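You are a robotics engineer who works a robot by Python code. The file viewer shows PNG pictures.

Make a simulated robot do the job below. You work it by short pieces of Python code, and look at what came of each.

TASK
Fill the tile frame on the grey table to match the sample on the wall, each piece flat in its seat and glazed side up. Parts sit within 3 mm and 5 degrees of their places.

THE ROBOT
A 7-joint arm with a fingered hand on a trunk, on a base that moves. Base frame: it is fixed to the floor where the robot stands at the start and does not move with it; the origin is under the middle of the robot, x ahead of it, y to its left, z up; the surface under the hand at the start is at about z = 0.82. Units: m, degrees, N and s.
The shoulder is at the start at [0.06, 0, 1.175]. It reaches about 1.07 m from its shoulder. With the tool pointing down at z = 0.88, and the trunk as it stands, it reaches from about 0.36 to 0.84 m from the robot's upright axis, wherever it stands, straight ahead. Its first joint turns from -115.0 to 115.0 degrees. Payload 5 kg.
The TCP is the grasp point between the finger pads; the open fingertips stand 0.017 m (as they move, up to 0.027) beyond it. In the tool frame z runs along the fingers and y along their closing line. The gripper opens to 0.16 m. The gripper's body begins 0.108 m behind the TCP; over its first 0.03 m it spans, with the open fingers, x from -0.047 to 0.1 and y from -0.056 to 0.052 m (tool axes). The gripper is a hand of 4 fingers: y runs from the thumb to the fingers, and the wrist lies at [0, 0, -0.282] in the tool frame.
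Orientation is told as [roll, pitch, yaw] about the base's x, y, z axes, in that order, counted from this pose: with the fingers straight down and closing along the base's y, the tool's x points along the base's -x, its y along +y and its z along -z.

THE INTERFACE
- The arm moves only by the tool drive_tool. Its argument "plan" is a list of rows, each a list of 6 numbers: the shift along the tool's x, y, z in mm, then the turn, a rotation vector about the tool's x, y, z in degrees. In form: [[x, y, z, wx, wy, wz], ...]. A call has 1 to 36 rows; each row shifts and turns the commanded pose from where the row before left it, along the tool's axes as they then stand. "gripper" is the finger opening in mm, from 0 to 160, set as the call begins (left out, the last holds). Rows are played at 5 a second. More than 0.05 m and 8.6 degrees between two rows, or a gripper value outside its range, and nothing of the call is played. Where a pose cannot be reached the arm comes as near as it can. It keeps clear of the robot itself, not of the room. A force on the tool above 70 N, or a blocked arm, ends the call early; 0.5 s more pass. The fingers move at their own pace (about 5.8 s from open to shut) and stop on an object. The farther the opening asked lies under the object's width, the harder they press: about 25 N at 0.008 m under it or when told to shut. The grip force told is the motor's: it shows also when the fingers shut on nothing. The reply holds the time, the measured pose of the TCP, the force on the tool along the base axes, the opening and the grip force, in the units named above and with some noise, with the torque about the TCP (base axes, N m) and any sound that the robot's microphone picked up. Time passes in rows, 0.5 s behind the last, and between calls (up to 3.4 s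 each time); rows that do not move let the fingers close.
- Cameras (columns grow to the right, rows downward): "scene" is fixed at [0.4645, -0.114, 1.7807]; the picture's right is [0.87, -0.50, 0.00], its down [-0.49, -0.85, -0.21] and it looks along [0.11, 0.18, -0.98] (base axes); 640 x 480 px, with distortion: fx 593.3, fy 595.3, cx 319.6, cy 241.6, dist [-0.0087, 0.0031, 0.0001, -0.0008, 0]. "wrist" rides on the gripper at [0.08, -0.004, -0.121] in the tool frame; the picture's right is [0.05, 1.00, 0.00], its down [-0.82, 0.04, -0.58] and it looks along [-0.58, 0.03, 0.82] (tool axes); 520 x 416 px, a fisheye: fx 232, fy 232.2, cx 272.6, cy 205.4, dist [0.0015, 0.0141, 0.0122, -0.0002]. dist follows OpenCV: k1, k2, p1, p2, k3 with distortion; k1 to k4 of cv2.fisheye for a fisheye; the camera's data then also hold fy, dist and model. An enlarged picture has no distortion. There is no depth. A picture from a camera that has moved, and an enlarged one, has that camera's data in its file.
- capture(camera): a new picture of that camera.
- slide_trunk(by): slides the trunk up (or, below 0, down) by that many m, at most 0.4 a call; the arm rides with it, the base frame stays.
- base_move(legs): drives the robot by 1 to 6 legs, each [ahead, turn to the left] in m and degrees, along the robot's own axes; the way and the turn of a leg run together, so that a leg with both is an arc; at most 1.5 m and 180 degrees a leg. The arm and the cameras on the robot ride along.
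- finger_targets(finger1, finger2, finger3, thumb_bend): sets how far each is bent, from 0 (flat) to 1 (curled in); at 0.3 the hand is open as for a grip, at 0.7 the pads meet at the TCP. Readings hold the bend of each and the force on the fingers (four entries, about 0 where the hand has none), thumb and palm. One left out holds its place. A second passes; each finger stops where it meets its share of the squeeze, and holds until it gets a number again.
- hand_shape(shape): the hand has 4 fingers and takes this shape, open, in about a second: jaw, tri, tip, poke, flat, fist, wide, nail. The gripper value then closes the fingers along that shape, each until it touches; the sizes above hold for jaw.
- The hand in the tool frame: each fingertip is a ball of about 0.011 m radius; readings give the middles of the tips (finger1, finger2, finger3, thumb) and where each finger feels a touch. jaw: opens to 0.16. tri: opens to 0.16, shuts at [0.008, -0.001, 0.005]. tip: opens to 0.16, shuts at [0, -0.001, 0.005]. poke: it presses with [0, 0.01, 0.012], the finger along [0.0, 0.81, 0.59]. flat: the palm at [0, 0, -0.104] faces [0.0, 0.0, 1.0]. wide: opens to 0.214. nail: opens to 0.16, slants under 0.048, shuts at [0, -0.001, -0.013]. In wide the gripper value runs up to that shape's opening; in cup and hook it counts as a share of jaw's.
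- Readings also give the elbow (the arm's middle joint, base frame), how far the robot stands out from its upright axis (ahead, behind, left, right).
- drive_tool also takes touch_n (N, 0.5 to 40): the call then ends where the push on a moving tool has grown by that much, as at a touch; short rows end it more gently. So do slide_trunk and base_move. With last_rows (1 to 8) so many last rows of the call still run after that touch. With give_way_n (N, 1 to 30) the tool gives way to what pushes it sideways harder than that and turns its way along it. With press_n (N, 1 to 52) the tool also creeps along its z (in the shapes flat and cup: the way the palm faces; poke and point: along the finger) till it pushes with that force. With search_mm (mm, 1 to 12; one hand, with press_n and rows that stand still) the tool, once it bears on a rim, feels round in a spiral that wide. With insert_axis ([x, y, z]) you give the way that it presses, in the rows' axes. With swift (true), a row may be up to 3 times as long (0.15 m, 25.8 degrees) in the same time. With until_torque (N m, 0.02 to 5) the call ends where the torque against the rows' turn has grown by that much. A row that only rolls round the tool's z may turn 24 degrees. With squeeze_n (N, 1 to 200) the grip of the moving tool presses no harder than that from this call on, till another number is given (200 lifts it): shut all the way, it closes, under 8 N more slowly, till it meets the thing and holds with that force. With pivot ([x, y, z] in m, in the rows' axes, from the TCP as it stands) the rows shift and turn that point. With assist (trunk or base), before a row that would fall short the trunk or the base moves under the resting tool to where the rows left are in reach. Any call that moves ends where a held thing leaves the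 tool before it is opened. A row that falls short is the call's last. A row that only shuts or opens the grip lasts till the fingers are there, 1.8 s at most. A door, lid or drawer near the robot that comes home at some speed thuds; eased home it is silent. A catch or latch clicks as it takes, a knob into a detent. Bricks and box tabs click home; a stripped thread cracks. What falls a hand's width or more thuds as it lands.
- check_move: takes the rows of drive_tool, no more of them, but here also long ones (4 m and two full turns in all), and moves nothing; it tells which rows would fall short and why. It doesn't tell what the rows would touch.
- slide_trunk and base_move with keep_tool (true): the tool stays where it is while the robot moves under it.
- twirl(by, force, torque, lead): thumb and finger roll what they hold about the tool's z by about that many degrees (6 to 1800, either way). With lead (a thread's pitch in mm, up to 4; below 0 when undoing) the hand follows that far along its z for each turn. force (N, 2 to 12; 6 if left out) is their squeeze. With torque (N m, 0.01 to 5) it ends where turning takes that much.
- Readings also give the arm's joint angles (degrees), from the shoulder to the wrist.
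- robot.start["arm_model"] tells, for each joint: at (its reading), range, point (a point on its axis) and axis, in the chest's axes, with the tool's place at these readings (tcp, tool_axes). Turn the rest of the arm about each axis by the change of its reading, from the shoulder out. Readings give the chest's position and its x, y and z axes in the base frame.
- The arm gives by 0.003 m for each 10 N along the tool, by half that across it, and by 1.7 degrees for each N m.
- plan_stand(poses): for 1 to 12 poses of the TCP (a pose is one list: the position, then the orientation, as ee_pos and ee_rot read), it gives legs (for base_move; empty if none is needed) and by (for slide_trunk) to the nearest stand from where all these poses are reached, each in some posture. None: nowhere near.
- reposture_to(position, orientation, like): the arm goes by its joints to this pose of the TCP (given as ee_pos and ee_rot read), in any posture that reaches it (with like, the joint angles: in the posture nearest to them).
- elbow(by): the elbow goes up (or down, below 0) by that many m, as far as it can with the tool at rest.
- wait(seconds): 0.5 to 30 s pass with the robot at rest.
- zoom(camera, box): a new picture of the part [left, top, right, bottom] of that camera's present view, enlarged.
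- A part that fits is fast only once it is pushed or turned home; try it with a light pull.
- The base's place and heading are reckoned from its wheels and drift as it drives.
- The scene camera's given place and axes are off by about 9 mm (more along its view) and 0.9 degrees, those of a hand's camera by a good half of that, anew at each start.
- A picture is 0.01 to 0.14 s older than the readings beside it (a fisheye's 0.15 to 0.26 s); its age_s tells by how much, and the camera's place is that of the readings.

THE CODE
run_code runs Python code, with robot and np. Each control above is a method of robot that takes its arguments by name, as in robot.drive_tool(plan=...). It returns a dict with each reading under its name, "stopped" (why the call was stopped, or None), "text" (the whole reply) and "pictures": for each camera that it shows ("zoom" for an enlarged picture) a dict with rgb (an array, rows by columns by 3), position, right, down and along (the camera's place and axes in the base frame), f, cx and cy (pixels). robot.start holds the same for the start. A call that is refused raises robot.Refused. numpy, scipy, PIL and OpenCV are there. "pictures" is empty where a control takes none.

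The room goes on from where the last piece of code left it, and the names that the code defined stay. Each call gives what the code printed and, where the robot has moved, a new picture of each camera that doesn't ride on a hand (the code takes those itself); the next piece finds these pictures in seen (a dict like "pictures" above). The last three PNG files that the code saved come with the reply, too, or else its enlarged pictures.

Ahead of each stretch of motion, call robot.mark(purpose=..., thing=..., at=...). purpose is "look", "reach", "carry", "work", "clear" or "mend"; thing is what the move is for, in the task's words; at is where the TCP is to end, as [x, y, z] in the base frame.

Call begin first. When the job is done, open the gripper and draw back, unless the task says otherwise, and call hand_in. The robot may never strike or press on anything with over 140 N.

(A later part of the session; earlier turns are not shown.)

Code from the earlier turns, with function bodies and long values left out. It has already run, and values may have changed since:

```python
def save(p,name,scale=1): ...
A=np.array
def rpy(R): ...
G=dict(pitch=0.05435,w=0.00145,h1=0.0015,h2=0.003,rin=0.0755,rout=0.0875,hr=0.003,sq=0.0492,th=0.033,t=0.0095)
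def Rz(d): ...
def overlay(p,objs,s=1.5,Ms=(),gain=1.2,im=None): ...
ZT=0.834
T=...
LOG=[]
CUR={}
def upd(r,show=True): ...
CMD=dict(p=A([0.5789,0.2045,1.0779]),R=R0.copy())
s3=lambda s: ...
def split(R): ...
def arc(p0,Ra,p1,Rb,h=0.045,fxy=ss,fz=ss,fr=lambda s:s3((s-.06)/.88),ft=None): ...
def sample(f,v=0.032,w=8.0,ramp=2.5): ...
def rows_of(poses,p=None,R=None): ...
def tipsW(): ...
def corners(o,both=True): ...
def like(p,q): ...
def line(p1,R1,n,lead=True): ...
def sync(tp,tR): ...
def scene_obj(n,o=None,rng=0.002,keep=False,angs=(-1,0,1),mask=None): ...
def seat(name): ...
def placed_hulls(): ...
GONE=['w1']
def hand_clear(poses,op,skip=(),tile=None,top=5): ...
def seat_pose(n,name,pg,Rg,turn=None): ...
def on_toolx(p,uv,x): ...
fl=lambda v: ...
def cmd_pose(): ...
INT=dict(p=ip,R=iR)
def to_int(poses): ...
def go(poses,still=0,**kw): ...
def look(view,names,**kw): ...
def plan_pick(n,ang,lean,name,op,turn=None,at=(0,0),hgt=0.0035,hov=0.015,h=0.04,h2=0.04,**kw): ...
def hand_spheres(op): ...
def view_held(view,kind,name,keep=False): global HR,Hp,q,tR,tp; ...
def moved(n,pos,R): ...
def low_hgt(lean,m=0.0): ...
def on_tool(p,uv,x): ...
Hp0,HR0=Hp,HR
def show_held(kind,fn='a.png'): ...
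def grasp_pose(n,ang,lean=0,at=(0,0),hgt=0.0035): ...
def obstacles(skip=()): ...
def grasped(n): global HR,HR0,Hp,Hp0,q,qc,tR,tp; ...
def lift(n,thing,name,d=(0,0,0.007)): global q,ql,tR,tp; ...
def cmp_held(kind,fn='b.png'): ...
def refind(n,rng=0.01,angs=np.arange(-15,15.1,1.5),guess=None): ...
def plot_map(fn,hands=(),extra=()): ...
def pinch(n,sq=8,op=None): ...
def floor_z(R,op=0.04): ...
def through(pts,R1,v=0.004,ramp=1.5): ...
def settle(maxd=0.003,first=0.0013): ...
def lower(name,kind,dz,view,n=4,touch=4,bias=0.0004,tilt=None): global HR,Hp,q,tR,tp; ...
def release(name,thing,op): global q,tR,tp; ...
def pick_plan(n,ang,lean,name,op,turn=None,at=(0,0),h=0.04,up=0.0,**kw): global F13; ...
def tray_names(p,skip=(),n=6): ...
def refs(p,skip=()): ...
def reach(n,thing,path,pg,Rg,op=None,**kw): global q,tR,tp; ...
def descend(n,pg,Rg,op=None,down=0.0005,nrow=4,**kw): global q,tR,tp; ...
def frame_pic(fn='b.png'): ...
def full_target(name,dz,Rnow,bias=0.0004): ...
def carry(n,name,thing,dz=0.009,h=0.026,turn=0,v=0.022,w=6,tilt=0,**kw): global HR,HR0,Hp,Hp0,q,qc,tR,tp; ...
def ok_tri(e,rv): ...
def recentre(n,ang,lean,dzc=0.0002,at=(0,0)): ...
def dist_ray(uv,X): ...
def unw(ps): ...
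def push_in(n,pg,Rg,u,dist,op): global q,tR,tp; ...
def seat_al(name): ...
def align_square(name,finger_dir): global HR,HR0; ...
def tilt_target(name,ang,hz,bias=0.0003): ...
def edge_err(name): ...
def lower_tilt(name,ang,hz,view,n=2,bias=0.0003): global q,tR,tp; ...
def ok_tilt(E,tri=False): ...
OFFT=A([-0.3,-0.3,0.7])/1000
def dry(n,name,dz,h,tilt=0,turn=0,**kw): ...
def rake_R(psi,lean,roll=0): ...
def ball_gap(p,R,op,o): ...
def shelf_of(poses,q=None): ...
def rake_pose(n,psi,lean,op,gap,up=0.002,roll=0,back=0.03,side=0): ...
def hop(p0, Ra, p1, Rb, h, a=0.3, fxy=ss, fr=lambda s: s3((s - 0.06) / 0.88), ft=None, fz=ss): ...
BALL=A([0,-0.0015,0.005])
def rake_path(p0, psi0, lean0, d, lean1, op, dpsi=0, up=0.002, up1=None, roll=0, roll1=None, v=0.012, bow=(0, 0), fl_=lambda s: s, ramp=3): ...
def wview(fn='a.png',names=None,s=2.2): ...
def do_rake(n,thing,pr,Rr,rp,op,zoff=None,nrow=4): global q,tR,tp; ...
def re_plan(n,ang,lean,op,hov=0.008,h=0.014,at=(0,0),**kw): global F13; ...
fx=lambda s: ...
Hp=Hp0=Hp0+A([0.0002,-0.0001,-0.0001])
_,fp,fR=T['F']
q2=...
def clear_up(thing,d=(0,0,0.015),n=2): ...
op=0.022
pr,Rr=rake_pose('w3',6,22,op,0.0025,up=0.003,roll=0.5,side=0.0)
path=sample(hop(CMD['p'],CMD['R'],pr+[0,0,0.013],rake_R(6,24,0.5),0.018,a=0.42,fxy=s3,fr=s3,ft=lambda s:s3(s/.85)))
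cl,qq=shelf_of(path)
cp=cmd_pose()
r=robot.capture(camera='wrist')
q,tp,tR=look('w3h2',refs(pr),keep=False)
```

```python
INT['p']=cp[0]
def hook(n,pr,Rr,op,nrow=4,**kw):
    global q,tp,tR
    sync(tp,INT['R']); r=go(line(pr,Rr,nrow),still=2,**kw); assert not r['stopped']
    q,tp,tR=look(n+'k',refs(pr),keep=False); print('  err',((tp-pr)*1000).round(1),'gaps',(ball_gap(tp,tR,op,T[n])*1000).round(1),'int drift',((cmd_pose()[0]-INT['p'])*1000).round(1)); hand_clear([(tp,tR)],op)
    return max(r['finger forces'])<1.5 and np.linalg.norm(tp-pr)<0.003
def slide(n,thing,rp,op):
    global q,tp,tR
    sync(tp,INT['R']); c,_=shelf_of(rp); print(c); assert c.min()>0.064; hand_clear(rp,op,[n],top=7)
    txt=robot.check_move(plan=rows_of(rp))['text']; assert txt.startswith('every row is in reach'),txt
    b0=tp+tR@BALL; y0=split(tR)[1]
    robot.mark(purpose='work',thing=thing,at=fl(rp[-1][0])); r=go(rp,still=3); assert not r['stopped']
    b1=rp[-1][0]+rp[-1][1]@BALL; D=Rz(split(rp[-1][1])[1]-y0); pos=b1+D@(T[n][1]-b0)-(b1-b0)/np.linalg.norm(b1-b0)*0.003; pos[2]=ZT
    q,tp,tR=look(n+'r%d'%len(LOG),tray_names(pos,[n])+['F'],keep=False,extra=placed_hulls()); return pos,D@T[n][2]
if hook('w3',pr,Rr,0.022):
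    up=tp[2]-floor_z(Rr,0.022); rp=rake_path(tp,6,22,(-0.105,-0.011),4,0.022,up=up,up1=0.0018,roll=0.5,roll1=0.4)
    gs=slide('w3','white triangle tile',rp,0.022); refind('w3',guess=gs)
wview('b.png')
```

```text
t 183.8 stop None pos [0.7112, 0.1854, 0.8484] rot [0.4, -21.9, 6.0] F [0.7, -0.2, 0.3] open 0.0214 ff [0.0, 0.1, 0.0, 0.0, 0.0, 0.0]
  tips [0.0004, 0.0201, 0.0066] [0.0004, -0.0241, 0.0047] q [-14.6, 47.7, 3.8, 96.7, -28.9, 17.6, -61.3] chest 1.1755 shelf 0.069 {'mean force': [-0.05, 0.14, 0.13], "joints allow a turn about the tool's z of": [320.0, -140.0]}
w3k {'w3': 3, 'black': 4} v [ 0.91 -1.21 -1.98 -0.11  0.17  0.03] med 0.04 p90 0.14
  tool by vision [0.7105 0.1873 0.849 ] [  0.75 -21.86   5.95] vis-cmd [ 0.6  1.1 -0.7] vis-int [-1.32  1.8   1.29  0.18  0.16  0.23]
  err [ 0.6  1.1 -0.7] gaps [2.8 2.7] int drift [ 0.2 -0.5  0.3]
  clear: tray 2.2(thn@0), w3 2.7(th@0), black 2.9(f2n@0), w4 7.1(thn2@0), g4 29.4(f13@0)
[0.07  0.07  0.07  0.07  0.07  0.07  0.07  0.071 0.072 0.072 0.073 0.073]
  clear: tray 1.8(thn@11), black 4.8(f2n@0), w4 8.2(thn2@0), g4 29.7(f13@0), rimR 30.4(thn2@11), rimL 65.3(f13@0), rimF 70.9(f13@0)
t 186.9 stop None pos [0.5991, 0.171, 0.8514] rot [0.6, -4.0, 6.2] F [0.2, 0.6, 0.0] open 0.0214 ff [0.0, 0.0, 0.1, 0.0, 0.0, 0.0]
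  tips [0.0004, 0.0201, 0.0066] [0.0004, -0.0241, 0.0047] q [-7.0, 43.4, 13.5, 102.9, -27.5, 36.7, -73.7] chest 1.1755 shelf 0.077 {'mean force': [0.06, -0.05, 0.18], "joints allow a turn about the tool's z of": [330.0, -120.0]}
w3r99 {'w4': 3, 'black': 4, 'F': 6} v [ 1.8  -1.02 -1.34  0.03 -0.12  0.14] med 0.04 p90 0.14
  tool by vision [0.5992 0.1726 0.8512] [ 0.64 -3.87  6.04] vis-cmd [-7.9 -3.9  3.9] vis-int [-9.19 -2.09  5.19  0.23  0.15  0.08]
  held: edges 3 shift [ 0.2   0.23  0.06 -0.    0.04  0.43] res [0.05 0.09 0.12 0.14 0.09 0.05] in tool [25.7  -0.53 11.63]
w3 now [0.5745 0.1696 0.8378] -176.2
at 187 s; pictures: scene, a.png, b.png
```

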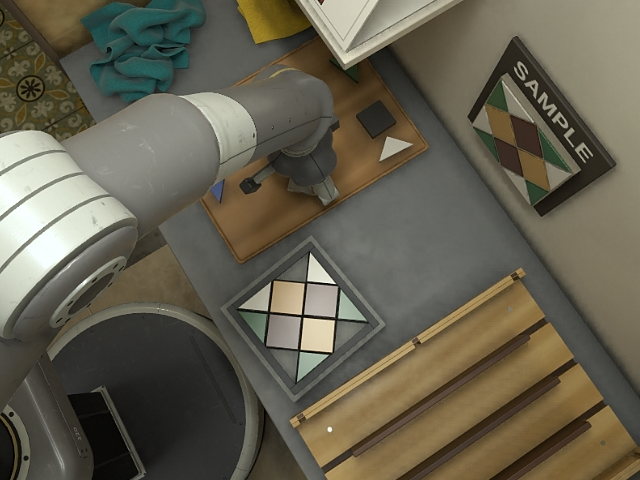

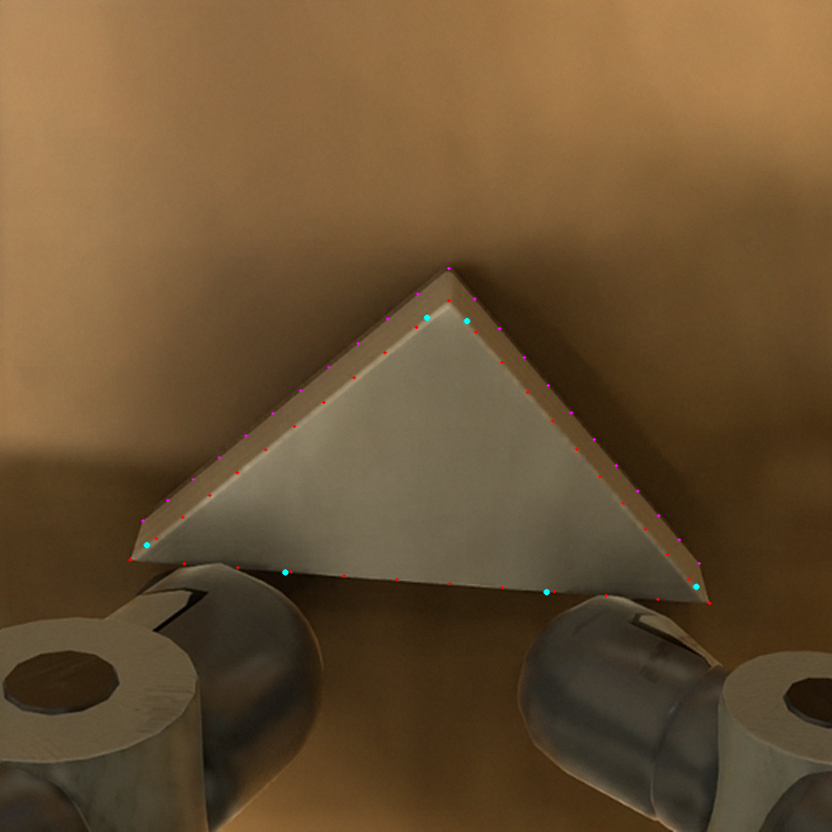

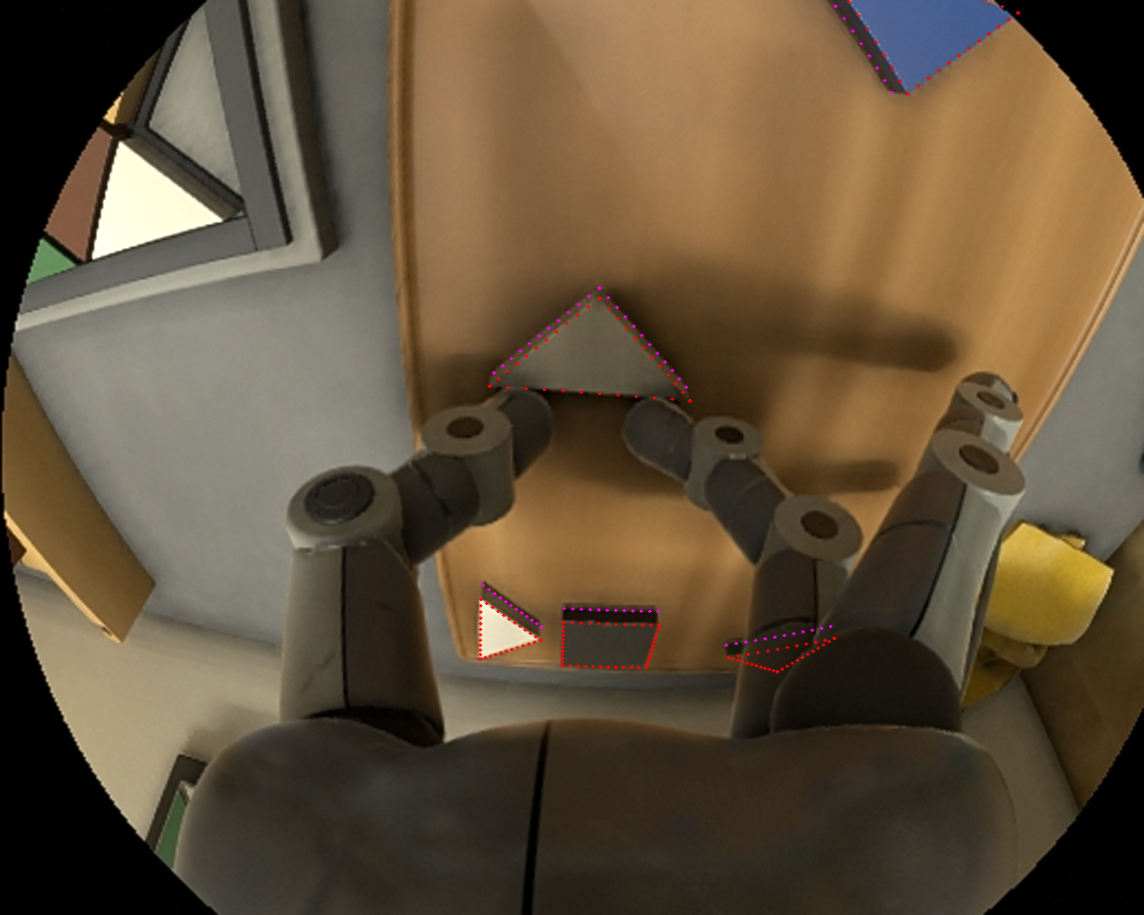

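```python
print(np.linalg.svd(INT['R'])[1], np.linalg.svd(CMD['R'])[1], np.linalg.svd(tR)[1])
def ortho(R): U,_,Vt=np.linalg.svd(R); return U@Vt
def go(poses,still=0,**kw):
    INT['R']=ortho(INT['R']); CMD['R']=ortho(CMD['R']); poses=[(p,ortho(R)) for p,R in poses]
    ps=to_int(poses); r=robot.drive_tool(plan=rows_of(ps,INT['p'],INT['R'])+[[0]*6]*still,**kw); upd(r)
    if poses: CMD['p'],CMD['R']=poses[-1]; INT['p'],INT['R']=ps[-1][0],ortho(ps[-1][1])
    if r['stopped']: INT['p'],INT['R']=cmd_pose()
    return r
INT['p'],INT['R']=cmd_pose(); sync(tp,INT['R']); print(INT['p'],rpy(INT['R']),(tp-INT['p'])*1000)
print({k:float(abs(np.linalg.svd(v[2])[1]-1).max()) for k,v in T.items() if k not in GONE})
pg,Rg,path=re_plan('w3',0,(0.5,0.4),0.041,hov=0.009,h=0.012,fr=lambda s:s3((s-.08)/.84))
```

```text
[1.1095 0.9715 0.8815] [1. 1. 1.] [1. 1. 1.]
[0.5993 0.1712 0.8512] [ 0.4217 -3.9801  5.9914] [-0.1709  1.458  -0.036 ]
{'blue': 2.220446049250313e-16, 'w3': 0.0, 'w4': 0.0, 'g4': 0.0, 'black': 1.1102230246251565e-16, 'F': 2.220446049250313e-16}
[0.5739 0.1695 0.8451] [ 0.4 -0.5 93.8] 14 [0.077 0.075 0.074 0.074 0.074 0.074 0.074 0.074 0.075 0.075 0.076 0.077 0.078 0.08  0.084] [   6.6984   47.9418   31.7499  103.5139  -48.7788   46.022  -149.8724]
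  clear: w3 1.9(f2n@0), tray 8.5(thn@0)
  clear: w3 1.9(f2n@0), tray 13.7(thn@0)
  clear: w3 5.2(f2n@0), tray 16.0(f2n@0)
  clear: w3 6.0(f2n@0), tray 17.2(f2n@0)
  clear: w3 8.1(f2n@0), tray 18.1(f2n@0)
  clear: w3 10.7(f2n@0), tray 18.8(f2n@0)
  clear: w3 12.0(f2@0), tray 19.2(f2n@0)
  clear: w3 12.8(f2@0), tray 19.5(f2n@0)
  clear: w3 13.0(f2n@0), tray 19.5(f2n@0)
  clear: w3 12.7(f2n@0), tray 19.2(f2n@0)
  clear: w3 12.2(f2@0), tray 18.5(f2n@0)
  clear: w3 11.4(f2@0), tray 16.7(thn@0)
  clear: w3 8.9(f2@0), tray 11.9(thn@0)
  clear: w3 7.1(f2@0), tray 9.0(thn@0)
  clear: tray 0.0(thn@0), w3 3.8(f2@0), blue 12.6(f13@0), rimR 18.0(f13@0), rimN 34.9(f13@0)
at 187 s; pictures: scene
```

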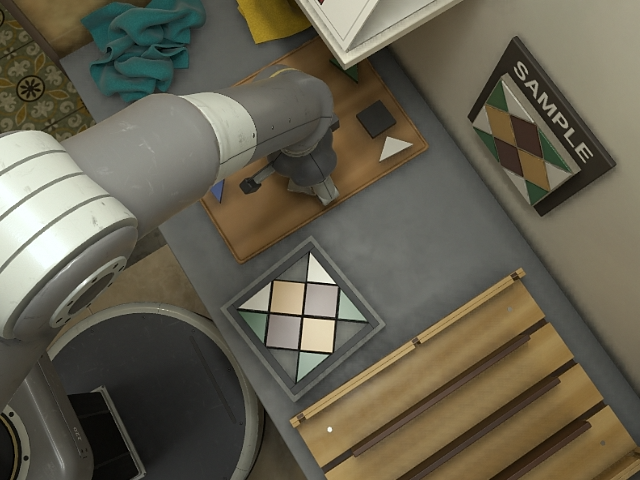

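```python
pg,Rg,path=re_plan('w3',0,(0.5,0.4),0.041,hov=0.011,h=0.013,fr=lambda s:s3((s-.12)/.80),fxy=lambda s:s3((s-.15)/.75))
reach('w3','white triangle tile',path,pg,Rg,op=41); refind('w3',rng=0.003,angs=np.arange(-4,4.1,1)); print((cmd_pose()[0]-INT['p'])*1000)
```

```text
[0.5739 0.1695 0.8451] [ 0.4 -0.5 93.8] 14 [0.076 0.074 0.073 0.072 0.073 0.073 0.073 0.073 0.074 0.075 0.075 0.076 0.078 0.079 0.084] [   6.6706   47.929    31.7125  103.5139  -48.7317   46.0051 -149.8977]
  clear: w3 1.9(f2n@0), tray 8.6(thn@0)
  clear: w3 3.3(f2n@0), tray 15.0(thn@0)
  clear: w3 6.2(f2n@0), tray 17.7(f2n@0)
  clear: w3 7.8(f2n@0), tray 19.1(f2n@0)
  clear: w3 9.5(f2n@0), tray 20.1(f2n@0)
  clear: w3 11.9(f2n@0), tray 20.8(f2n@0)
  clear: w3 13.8(f2n@0), tray 21.3(f2n@0)
  clear: w3 14.4(f2n@0), tray 21.7(f2n@0)
  clear: w3 14.4(f2n@0), tray 21.8(f2n@0)
  clear: w3 14.1(f2n@0), tray 21.6(f2n@0)
  clear: w3 14.3(f2@0), tray 20.9(f2n@0)
  clear: w3 13.5(f2@0), tray 19.0(thn@0)
  clear: w3 10.4(f2@0), tray 14.0(thn@0)
  clear: w3 8.4(f2@0), tray 11.0(thn@0)
  clear: tray 0.0(thn@0), w3 3.8(f2@0), blue 12.6(f13@0), rimR 18.0(f13@0), rimN 34.9(f13@0)
t 190.4 stop None pos [0.5739, 0.1679, 0.8561] rot [0.5, -0.5, 93.8] F [0.3, 1.1, 0.3] open 0.0401 ff [0.1, 0.1, 0.0, 0.0, 0.0, 0.0]
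  tips [-0.0002, 0.0315, 0.0056] [-0.0001, -0.0325, 0.0044] q [6.9, 46.5, 31.5, 103.8, -47.0, 46.6, -151.6] chest 1.176 shelf 0.078 {'mean force': [-0.19, -0.01, -0.01], "joints allow a turn about the tool's z of": [360.0, -30.0]}
w3h100 {'w3': 3, 'w4': 3, 'black': 4, 'g4': 2, 'F': 6} v [ 2.45 -1.35 -0.62  0.05 -0.02  0.01] med 0.09 p90 0.15
  tool by vision [0.5735 0.1682 0.8562] [ 0.52 -0.53 93.67] vis-cmd [-0.5 -1.3  0.1] vis-int [-0.64  0.15  0.03  0.02  0.13 -0.1 ]
  hover error mm [-0.5 -1.3 11.1]
  held: edges 3 shift [ 0.04  0.16  0.08 -0.07  0.   -0.02] res [0.06 0.13 0.16 0.14 0.11 0.09] in tool [-1.01 -1.24 18.32]
w3 now [0.5745 0.1695 0.8378] -176.2
[-0.2665 -0.1175 -0.2708]
at 190 s; pictures: scene, a.png
```

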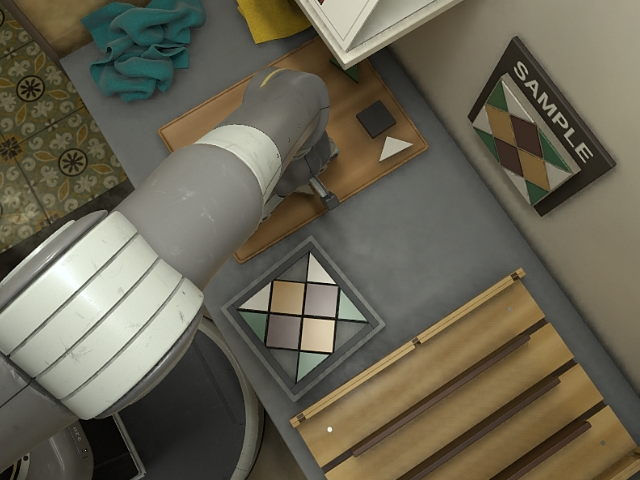

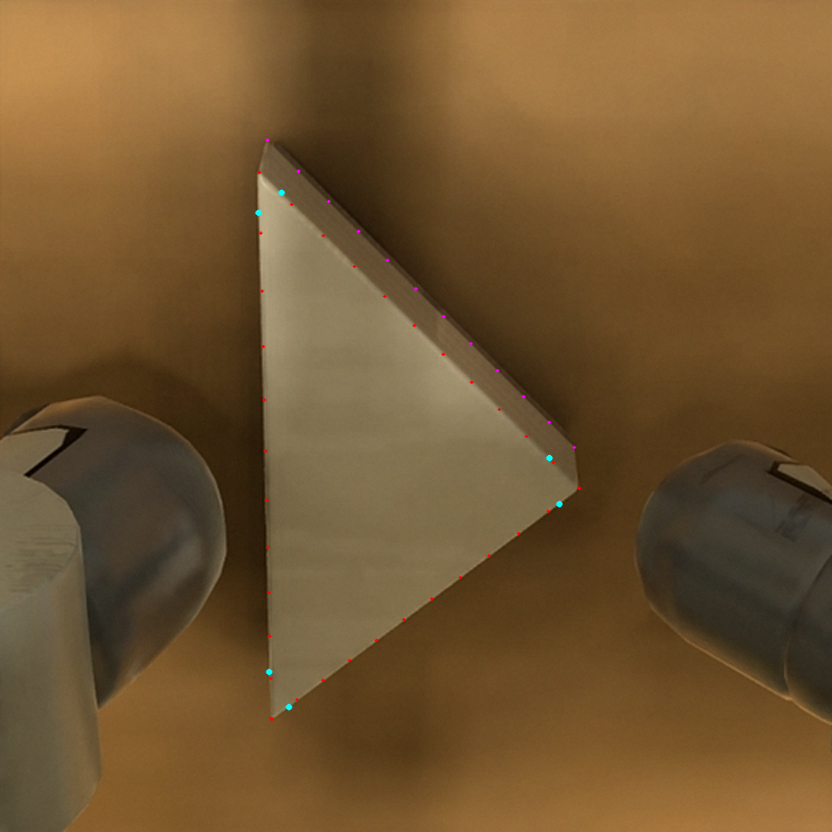

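```python
def apex_err(n): return (tR.T@(corners(T[n])[0]-tp))[0]*1000
ok=descend('w3',pg,Rg,nrow=3,down=0.0007); print(ok, CUR.get('touch'), apex_err('w3'))
if abs(apex_err('w3'))<1.0:
    if not ok: ok=settle(first=0.0008); print(ok)
    if ok: ff=pinch('w3',5); print(ff, CUR.get('touch'), CUR['fingertips'])
```

```text
t 191.5 stop None pos [0.5743, 0.1697, 0.8457] rot [0.4, -0.6, 93.6] F [0.2, 0.1, 2.6] open 0.0401 ff [0.1, 0.0, 0.1, 0.1, 2.3, 0.0]
  tips [-0.0002, 0.0315, 0.0056] [-0.0001, -0.0325, 0.0044] q [6.1, 47.7, 30.8, 103.4, -47.5, 45.5, -150.5] chest 1.176 shelf 0.083 {'mean force': [0.08, -0.21, 0.73], 'touch': [None, None, None, [0.0069, -0.0361, 0.0189]], "joints allow a turn about the tool's z of": [360.0, -30.0]}
w3g {'w3': 3, 'w4': 3, 'black': 4, 'g4': 3, 'F': 6} v [ 2.65 -0.13  0.52  0.06  0.11  0.1 ] med 0.09 p90 0.15
  tool by vision [0.5739 0.1705 0.8456] [ 0.52 -0.54 93.58] vis-cmd [0.1 1.4 1.2] vis-int [-0.51  1.57  1.6   0.04  0.12 -0.2 ]
  tile in tool [ 1.13 -0.58  7.79] apex [ 1.18 15.76  7.94] err [-0.96 -0.01 -0.46]
True [None, None, None, [0.0069, -0.0361, 0.0189]] 1.1833022478742528
at 192 s; pictures: scene, 908_zoom.png, 909_zoom.png, 910_zoom.png
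```

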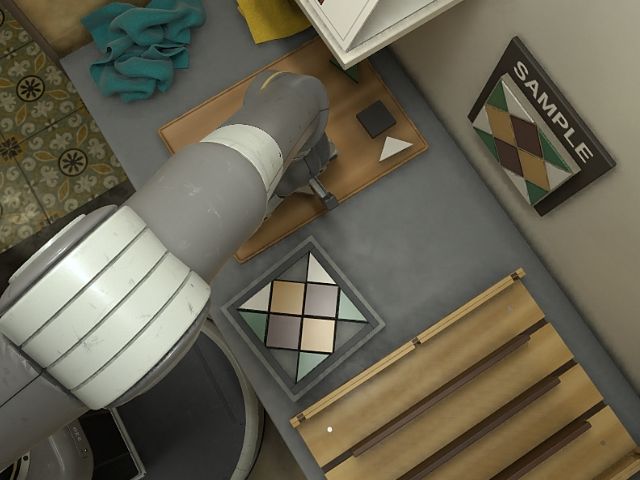

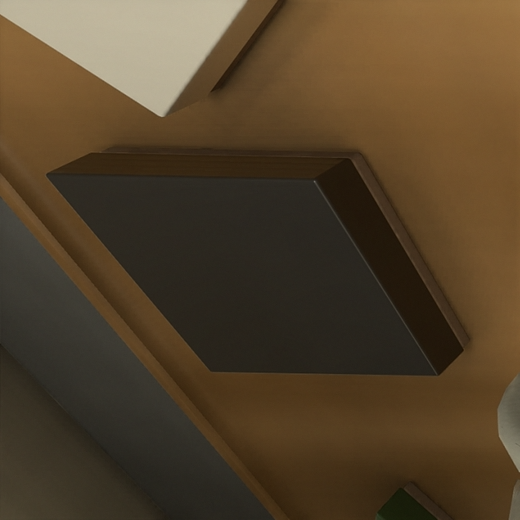

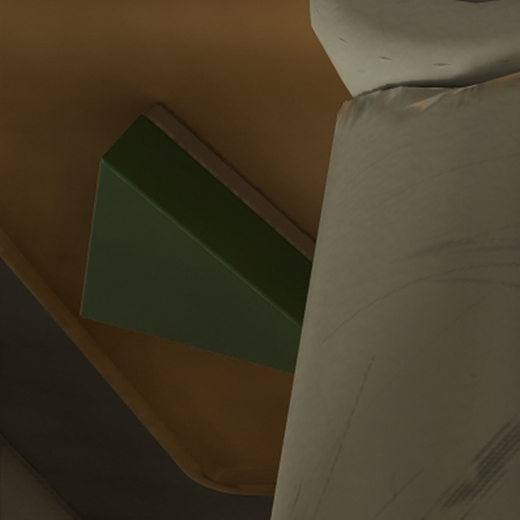

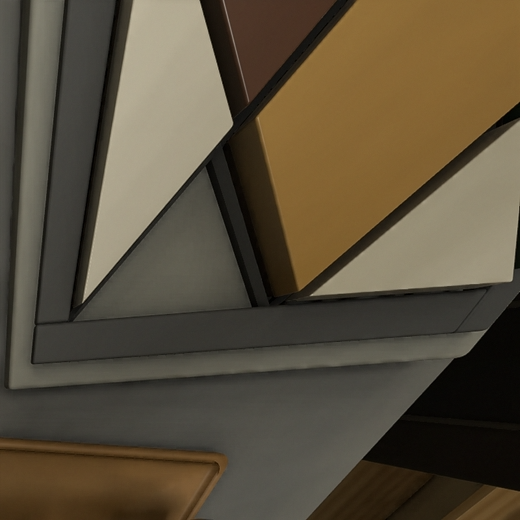

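```python
def nudge(n,k=0.65,dz=0.0):
    global q,tp,tR
    e=apex_err(n)/1000; sync(tp,INT['R']); d=tR@[e*k,0,0]; d[2]=dz; r=go(line(tp+d,INT['R'],1),still=2)
    q,tp,tR=look(n+'n',refs(T[n][1]),keep=False,extra=placed_hulls()); print('  apex err',apex_err(n),'tile in tool',(tR.T@(T[n][1]-tp)*1000).round(2)); return r['finger forces'][4]>0.25
ok=nudge('w3')
if abs(apex_err('w3'))<1.0:
    if not ok: ok=settle(first=0.0006); print(ok)
    if ok: ff=pinch('w3',5); print(ff, CUR.get('touch'), CUR['fingertips'])
```

```text
t 192.2 stop None pos [0.5735, 0.1694, 0.844] rot [0.1, -0.7, 93.7] F [0.2, 1.2, 1.8] open 0.0411 ff [0.0, 0.0, 0.1, 0.0, 2.3, 0.0]
  tips [-0.0002, 0.0315, 0.0056] [0.0, -0.0333, 0.004] q [6.1, 47.6, 30.8, 103.7, -47.6, 45.2, -150.4] chest 1.176 shelf 0.085 {'mean force': [0.0, 0.64, 2.84], 'touch': [None, None, None, [0.008, -0.0376, 0.0188]], "joints allow a turn about the tool's z of": [360.0, -30.0]}
w3n {'w3': 3, 'w4': 3, 'black': 4, 'g4': 3, 'F': 6} v [ 2.08  0.48  0.18 -0.    0.1   0.15] med 0.09 p90 0.14
  tool by vision [0.5735 0.1703 0.8452] [ 0.32 -0.57 93.69] vis-cmd [-0.5  0.6 -0.5] vis-int [-0.97  2.16  1.15  0.07 -0.07 -0.08]
  apex err 0.9962906609388411 tile in tool [ 0.98 -0.97  7.34]
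t 193.7 stop None pos [0.5739, 0.1692, 0.846] rot [0.1, -0.7, 93.7] F [0.9, -0.9, 3.7] open 0.0273 ff [0.0, 5.3, 0.0, 0.0, 8.1, 0.0]
  tips [-0.0006, 0.0243, 0.0068] [-0.0006, -0.0282, 0.0041] q [6.1, 47.6, 30.7, 103.6, -47.6, 45.2, -150.3] chest 1.176 shelf 0.084 {'mean force': [0.9, 0.25, 3.54], 'touch': [None, [0.0009, 0.0156, 0.0069], None, [0.0035, -0.0229, 0.0114]], "joints allow a turn about the tool's z of": [360.0, -30.0]}
[0.19, 0.63, 0.18, 0.63] 4.8
w3c {'w4': 3, 'black': 4, 'g4': 3, 'F': 6} v [ 1.59 -0.01 -0.63  0.03  0.05  0.11] med 0.08 p90 0.15
  tool by vision [0.5742 0.1697 0.8454] [ 0.27 -0.53 93.61] vis-cmd [ 0.3  0.  -0.2] vis-int [-0.24  1.6   1.36  0.04 -0.13 -0.16]
  held: edges 3 shift [-0.84  0.14  0.08 -0.06  0.01  0.28] res [0.09 0.09 0.13 0.15 0.1  0.09] in tool [ 0.5  -1.1   7.48]
[0.0, 5.3, 0.0, 0.0, 8.1, 0.0] [None, [0.0009, 0.0156, 0.0069], None, [0.0035, -0.0229, 0.0114]] [[0.0299, 0.1046, -0.0013], [-0.0006, 0.0243, 0.0068], [-0.0297, 0.1047, -0.0012], [-0.0006, -0.0282, 0.0041]]
at 194 s; pictures: scene, a.png
```

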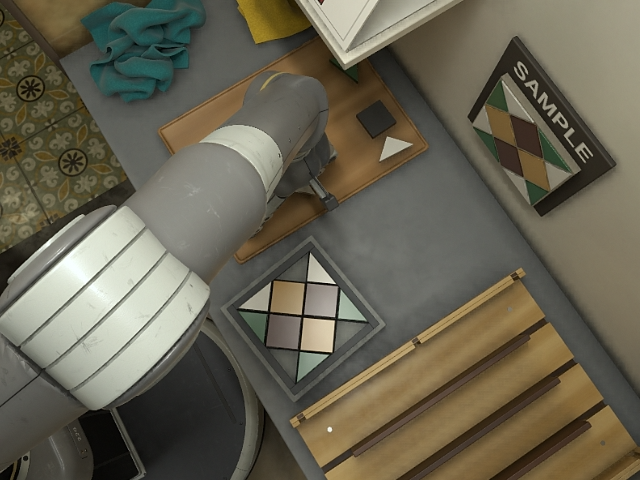

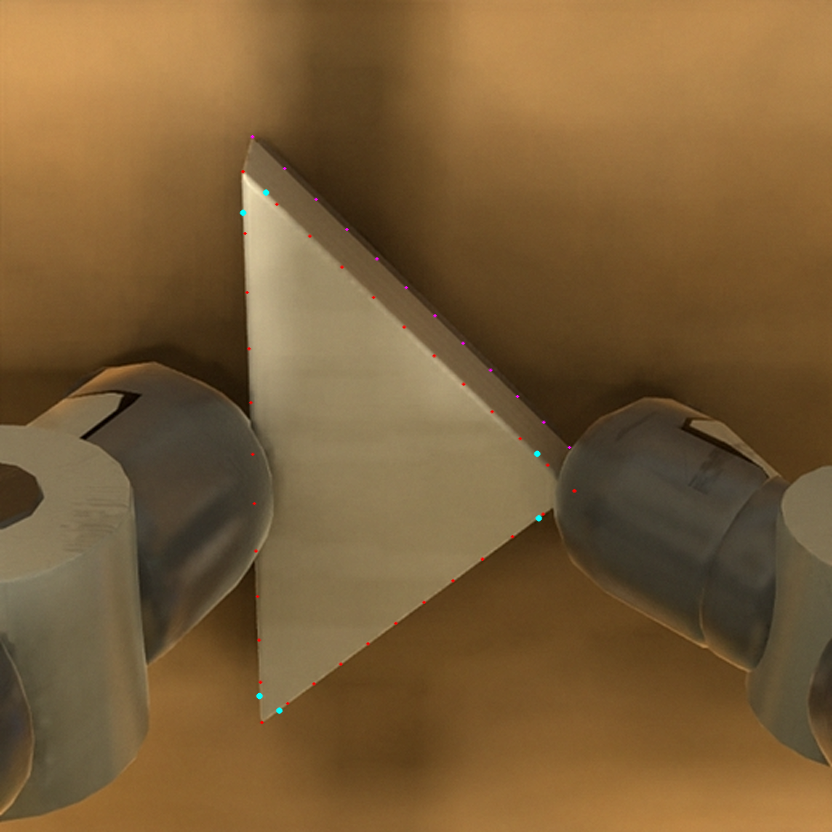

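```python
lift('w3','white triangle tile','En',d=(0,0,0.009)); print(Hp0*1000, CUR.get('touch'),CUR['fingertips'])
F13=(0.098,0.004); Hp,HR=Hp0,HR0; OFFS=A([0.0009,0.0022,0.0003])
fx=lambda s:s3((s-0.04)/0.89)
for tl in (10,12):
    c=dry('w3','En',0.0085,0.028,tl,fxy=fx)
    p1,R1=tilt_target('En',tl,0.004); hand_clear([(p1,R1)],0.029); hand_clear([(p1,R1)],0.039)
    print([(nm,((R1@A(c)+p1-fp)@fR*1000).round(1).tolist()) for nm,c,rr in hand_spheres(0.029) if nm in ('thn','th','f2','f2n')])
print(G)
```

```text
t 194.9 stop None pos [0.574, 0.169, 0.8518] rot [0.5, -0.7, 93.7] F [0.6, -0.2, -0.8] open 0.0273 ff [0.1, 5.3, 0.0, 0.1, 5.1, 0.1]
  tips [-0.0006, 0.0243, 0.0068] [-0.0004, -0.0277, 0.0044] q [6.6, 46.8, 31.4, 103.7, -47.2, 46.3, -151.3] chest 1.176 shelf 0.080 {'mean force': [-0.05, 0.3, -0.19], 'touch': [None, [0.0015, 0.0149, 0.0075], None, [0.0005, -0.0172, 0.0062]], "joints allow a turn about the tool's z of": [360.0, -30.0]}
[0.23, 0.63, 0.21, 0.63]
w3l {'w4': 3, 'black': 4, 'g4': 3} v [ 2.21 -0.01  0.16  0.01  0.11  0.1 ] med 0.05 p90 0.12
  tool by vision [0.5733 0.1693 0.8539] [ 0.61 -0.57 93.69] vis-cmd [-0.9 -0.5 -0.4] vis-int [-1.15  1.12  0.92  0.06  0.21 -0.08]
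  held: edges 3 shift [-0.04  0.65  0.94 -0.12  0.15 -0.03] res [ 0.03 -0.    0.01  0.02 -0.    0.02] in tool [ 1.14 -1.15  6.53]
[ 0.5027 -1.102   7.4775] [None, [0.0015, 0.0149, 0.0075], None, [0.0005, -0.0172, 0.0062]] [[0.0298, 0.0994, 0.0021], [-0.0006, 0.0243, 0.0068], [-0.0301, 0.1021, 0.0014], [-0.0004, -0.0277, 0.0044]]
target [ 0.5262 -0.0782  0.8671] [10.3 -0.4  9.3]
20 shelf [0.077 0.076 0.078 0.085 0.095 0.108 0.122 0.138 0.154 0.17 ] [  34.   38.   23.  114.  -18.   39. -119.]
  clear: E 13.5(tile@14), Ne 14.9(tile@14), Nw 17.3(tile@6), N 17.9(tile@8), frame 19.3(thn@14)
  clear: frame 1.9(thn@2), Ne 4.0(tile@2), E 4.0(tile@2), N 4.8(f2n@2), Es 10.1(tile@2)
  clear: frame -0.4(thn@0), Ne 0.9(f2n@0), N 1.7(f2@0), E 2.1(f2n@0), rack 13.8(thdip@0)
  clear: frame -0.5(th@0), N 0.7(f2n@0), Ne 4.5(f2n@0), E 5.1(f2@0), rack 8.9(thdip@0)
[('f2', [38.4, -34.1, 24.7]), ('th', [38.0, -85.7, 17.4]), ('f2n', [31.8, -31.8, 11.8]), ('thn', [30.1, -87.6, 1.7]), ('f2n', [45.2, -31.9, 11.9]), ('thn', [46.1, -87.8, 1.8])]
target [ 0.5263 -0.0789  0.8676] [12.3 -0.4  9.3]
20 shelf [0.077 0.076 0.078 0.085 0.096 0.109 0.124 0.14  0.157 0.174] [  36.   39.   24.  113.  -17.   41. -121.]
  clear: E 13.4(tile@14), Ne 14.9(thn@13), Nw 17.0(tile@6), N 17.6(tile@8), frame 18.9(thn@14)
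  clear: frame 1.4(thn@2), Ne 4.0(tile@2), E 4.0(tile@2), N 6.2(f2n@2), Es 10.1(tile@2)
  clear: frame -0.4(thn@0), Ne 1.5(f2n@0), E 2.3(f2n@0), N 2.6(f2n@0), rack 12.6(thdip@0)
  clear: frame -1.1(th@0), N 2.3(f2n@0), Ne 4.8(f2n@0), E 5.9(f2n@0), rack 7.8(thdip@0)
[('f2', [38.4, -34.9, 26.0]), ('th', [38.0, -86.1, 16.9]), ('f2n', [31.8, -32.1, 13.3]), ('thn', [30.1, -87.6, 1.2]), ('f2n', [45.2, -32.2, 13.4]), ('thn', [46.1, -87.7, 1.3])]
{'pitch': np.float64(0.05335469259124442), 'w': np.float64(0.001460400881146055), 'h1': np.float64(0.0018017044870446666), 'h2': np.float64(0.004082465887834582), 'rin': np.float64(0.07401341423013459), 'rout': np.float64(0.08600478550289177), 'hr': np.float64(0.004287643145969913), 'sq': np.float64(0.04912834194144779), 'th': np.float64(0.03267449351207585), 't': 0.0085}
at 195 s; pictures: scene, b.png
```

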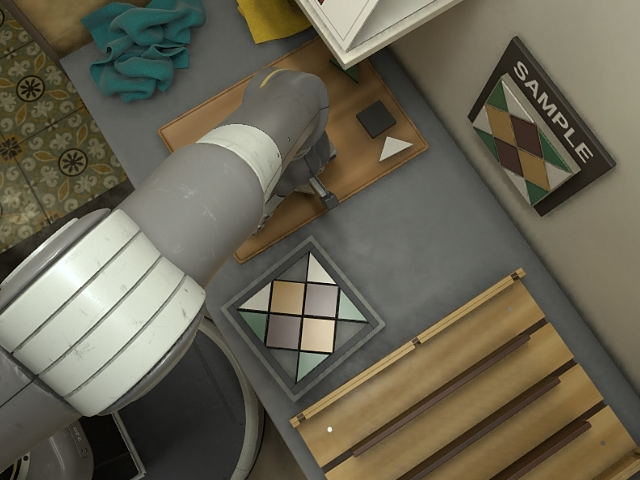

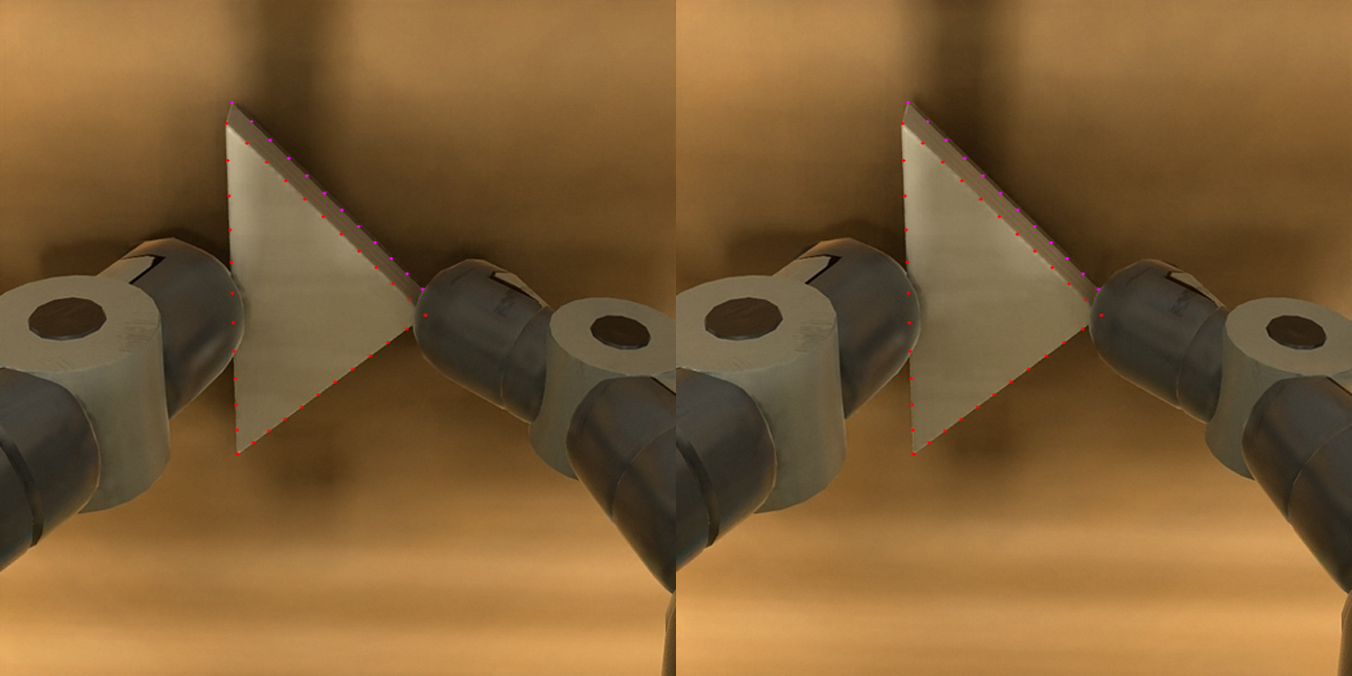

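```python
Hp0=Hp0+A([0.0002,0,-0.0002]); carry('w3','En','white triangle tile',dz=0.009,h=0.028,tilt=11,fxy=fx)
w=robot.capture(camera='wrist')['pictures']['wrist']; save(overlay(like(w,q),[('T',*seat('En'))],2.0,gain=1.5),'c.png')
```

```text
20 rows; shelf min 0.076 end 0.313 q [  35.   39.   23.  114.  -17.   40. -120.]
  clear: frame 2.0(thn@17), Ne 4.0(tile@17), E 4.0(tile@17), N 5.7(f2n@17), Es 10.1(tile@17)
t 199.6 stop None pos [0.5254, -0.0814, 0.8669] rot [11.2, -0.7, 9.3] F [-0.4, -0.1, -0.4] open 0.0273 ff [0.0, 5.2, 0.0, 0.0, 5.2, 0.0]
  tips [-0.0006, 0.0243, 0.0068] [-0.0004, -0.0277, 0.0044] q [36.0, 38.8, 23.8, 113.8, -17.9, 40.1, -119.8] chest 1.176 shelf 0.317 {'mean force': [0.11, 0.15, 0.01], 'touch': [None, [0.0008, 0.0159, 0.0071], None, [-0.0003, -0.0175, 0.0068]], "joints allow a turn about the tool's z of": [360.0, -80.0]}
[0.23, 0.63, 0.21, 0.63] [[0.0298, 0.0994, 0.0021], [-0.0006, 0.0243, 0.0068], [-0.0301, 0.1021, 0.0014], [-0.0004, -0.0277, 0.0044]]
w3p105 {'F': 11} v [ 1.64  0.23 -0.63  0.05 -0.05  0.1 ] med 0.06 p90 0.18
  tool by vision [ 0.5263 -0.0788  0.8677] [11.2  -0.49  9.19] vis-cmd [-0.2 -0.3  0. ] vis-int [ 0.74  1.89  0.33 -0.06 -0.12 -0.1 ]
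  held: edges 3 shift [-0.12  0.14  0.27 -0.2  -0.06  0.04] res [0.04 0.02 0.05 0.03 0.   0.06] in tool [ 0.84 -1.22  7.  ]
  vs seat En [-2.58  0.19 11.92] deg [ -0.11 -10.92  -0.09]
  bottom corners vs seat [[-0.6, 0.1, 15.2], [0.0, 0.2, 9.0], [-0.1, 0.2, 9.1]]
at 200 s; pictures: scene, a.png, b.png, c.png
```

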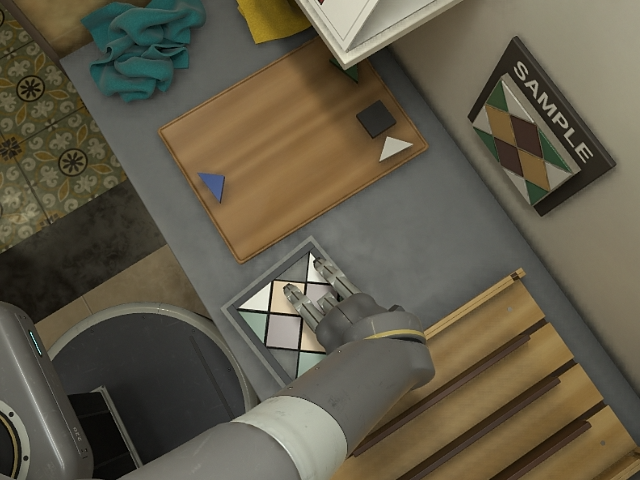

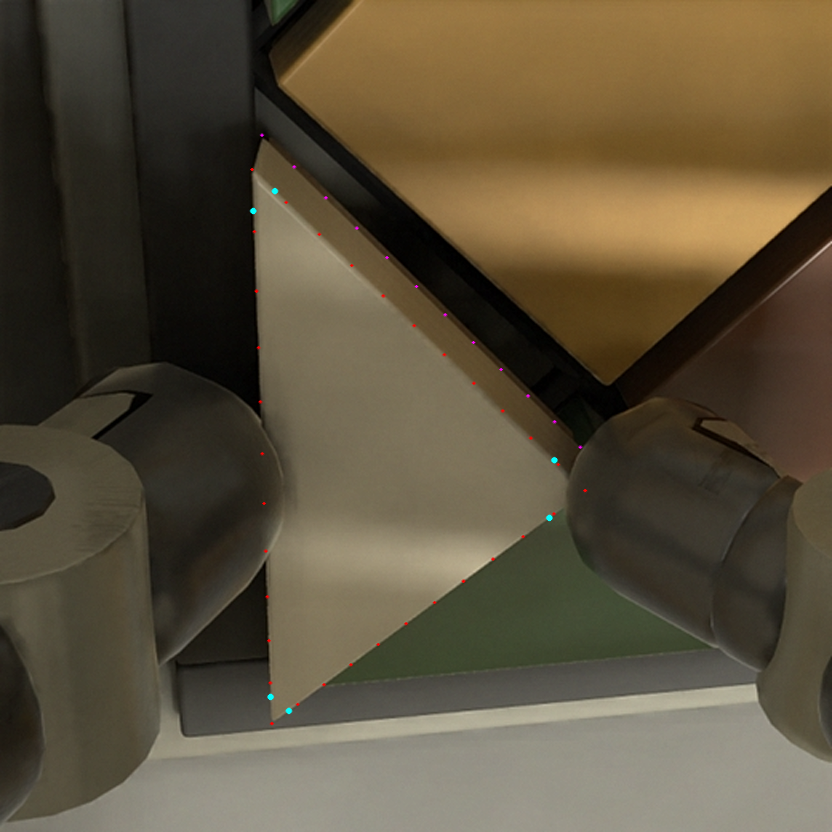

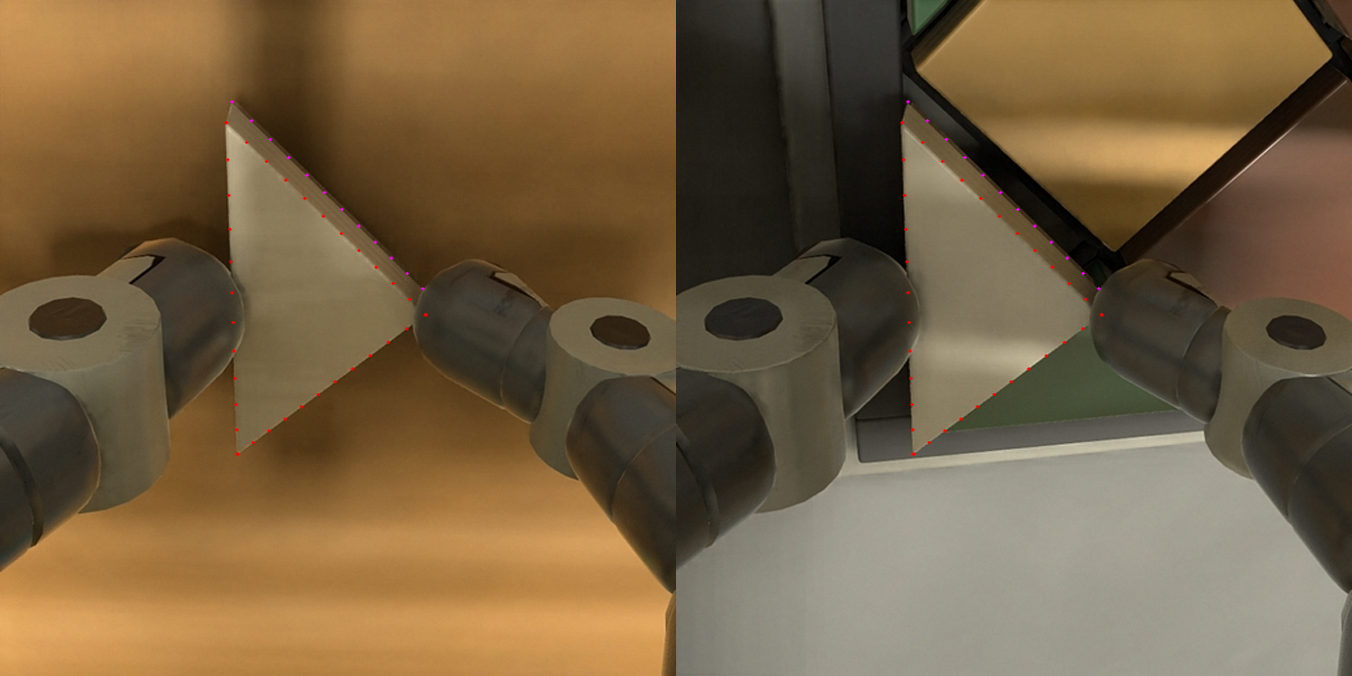

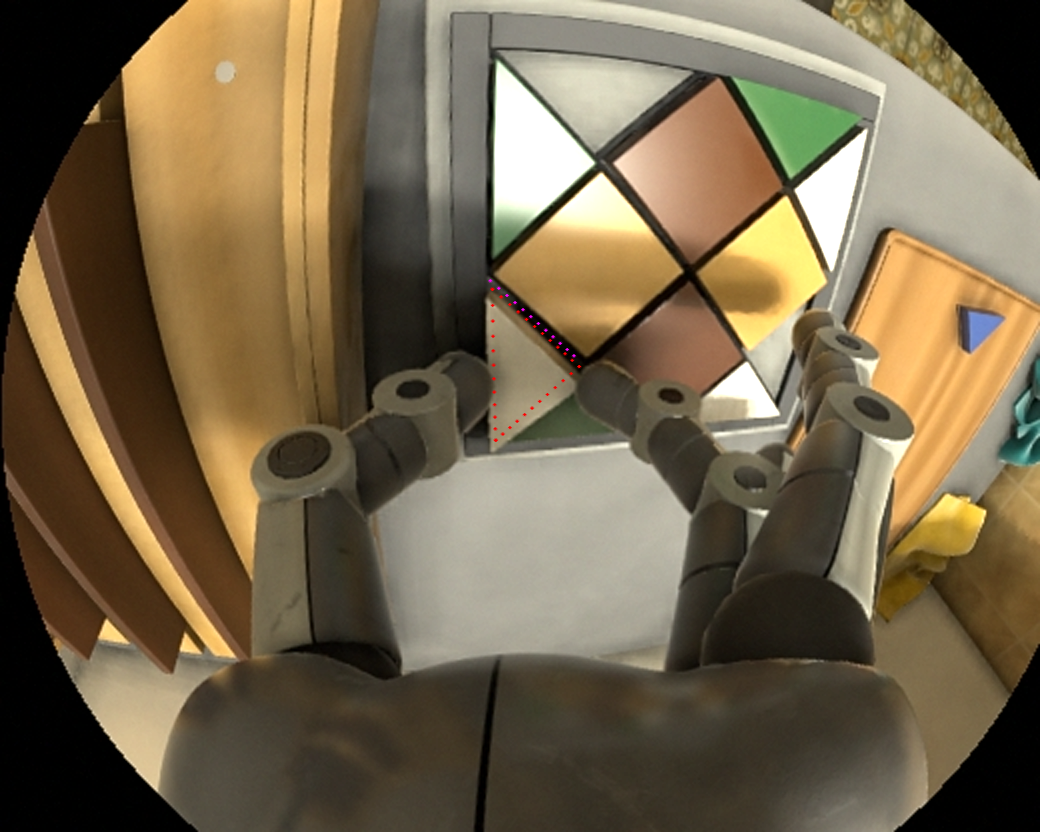

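```python
E=lower_tilt('En',11,0.0045,'w3q',bias=0.0005)
if ok_tilt(E,True): release('En','white triangle tile',39)
```

```text
correction [ 0.07  0.31 -4.53] 0
  clear: frame -0.4(thn@1), Ne 1.2(f2n@1), N 2.2(f2n@1), E 2.3(f2n@1), rack 13.3(thdip@1)
t 200.8 stop None pos [0.526, -0.0806, 0.8647] rot [11.0, -0.6, 9.4] F [-0.9, -1.0, 4.9] open 0.0277 ff [0.0, 6.5, 0.1, 0.1, 11.8, 0.0]
  tips [-0.0006, 0.0243, 0.0068] [-0.0004, -0.0277, 0.0044] q [35.5, 38.9, 23.5, 114.0, -18.0, 39.5, -119.2] chest 1.176 shelf 0.315 {'mean force': [-0.5, -0.61, 4.83], 'touch': [None, [0.0008, 0.0165, 0.0066], None, [0.0025, -0.0225, 0.0126]], "joints allow a turn about the tool's z of": [360.0, -80.0]}
w3q {'F': 12} v [ 2.24 -0.42 -0.28 -0.1  -0.05  0.12] med 0.10 p90 0.21
  tool by vision [ 0.5261 -0.0775  0.8653] [10.94 -0.53  9.26] vis-cmd [-0.3  1.   2.2] vis-int [ 0.47  2.9   2.48 -0.31 -0.2  -0.04]
  bottom corners vs seat [[0.7, 0.1, 12.8], [1.2, 0.1, 6.6], [1.2, 0.1, 6.8]]
at 201 s; pictures: scene, a.png
```

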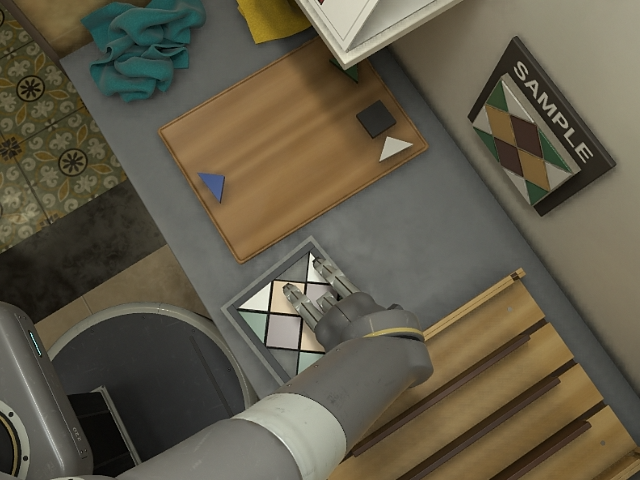

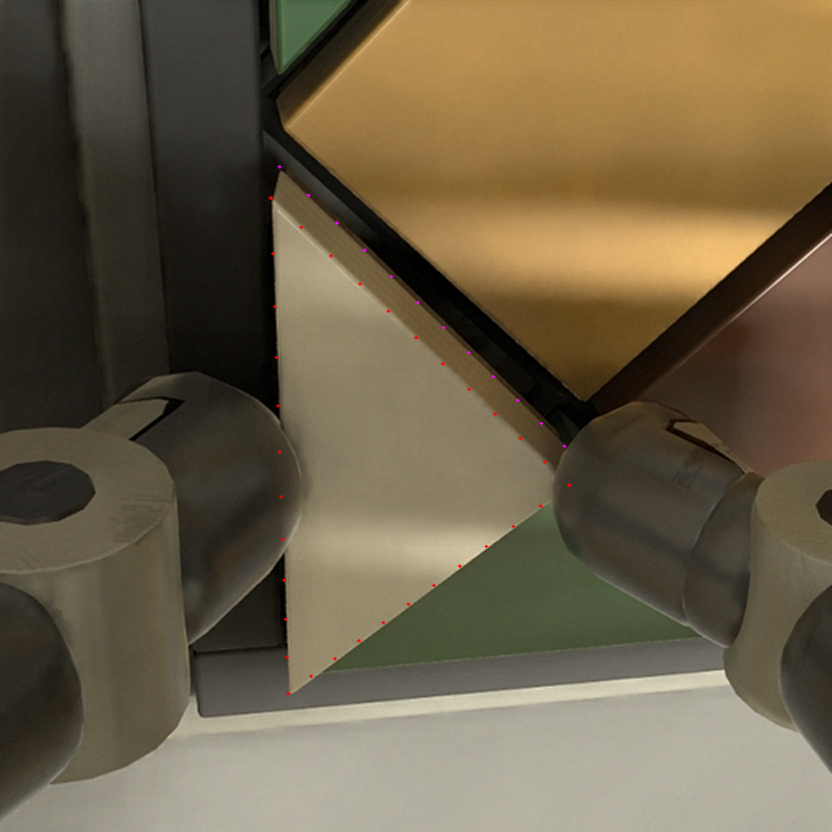

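```python
release('En','white triangle tile',39)
```

```text
t 202.9 stop None pos [0.526, -0.0806, 0.8647] rot [10.9, -0.6, 9.4] F [0.7, 1.0, 0.5] open 0.0392 ff [0.0, 0.0, 0.1, 0.0, 0.0, 0.1]
  tips [0.0003, 0.0298, 0.0057] [0.0001, -0.0319, 0.0038] q [35.5, 38.9, 23.5, 114.0, -18.0, 39.5, -119.2] chest 1.176 shelf 0.315 {'mean force': [-0.07, 0.07, 0.35], "joints allow a turn about the tool's z of": [360.0, -80.0]}
Env {'F': 12} v [ 2.3  -0.44 -0.21 -0.09 -0.02  0.06] med 0.09 p90 0.28
  tool by vision [ 0.5261 -0.0773  0.8652] [10.92 -0.53  9.33] vis-cmd [-0.2  1.1  2.1] vis-int [ 0.53  3.03  2.41 -0.32 -0.2   0.02]
  held: edges 3 shift [-0.64  1.58  2.83 -0.21  0.02  0.45] res [ 0.02 -0.01  0.    0.02  0.    0.01] in tool [ 2.27 -1.86 13.88]
  vs seat En [-0.64  1.58  2.83] deg [-0.21  0.02  0.45]
at 203 s; pictures: scene, a.png
```

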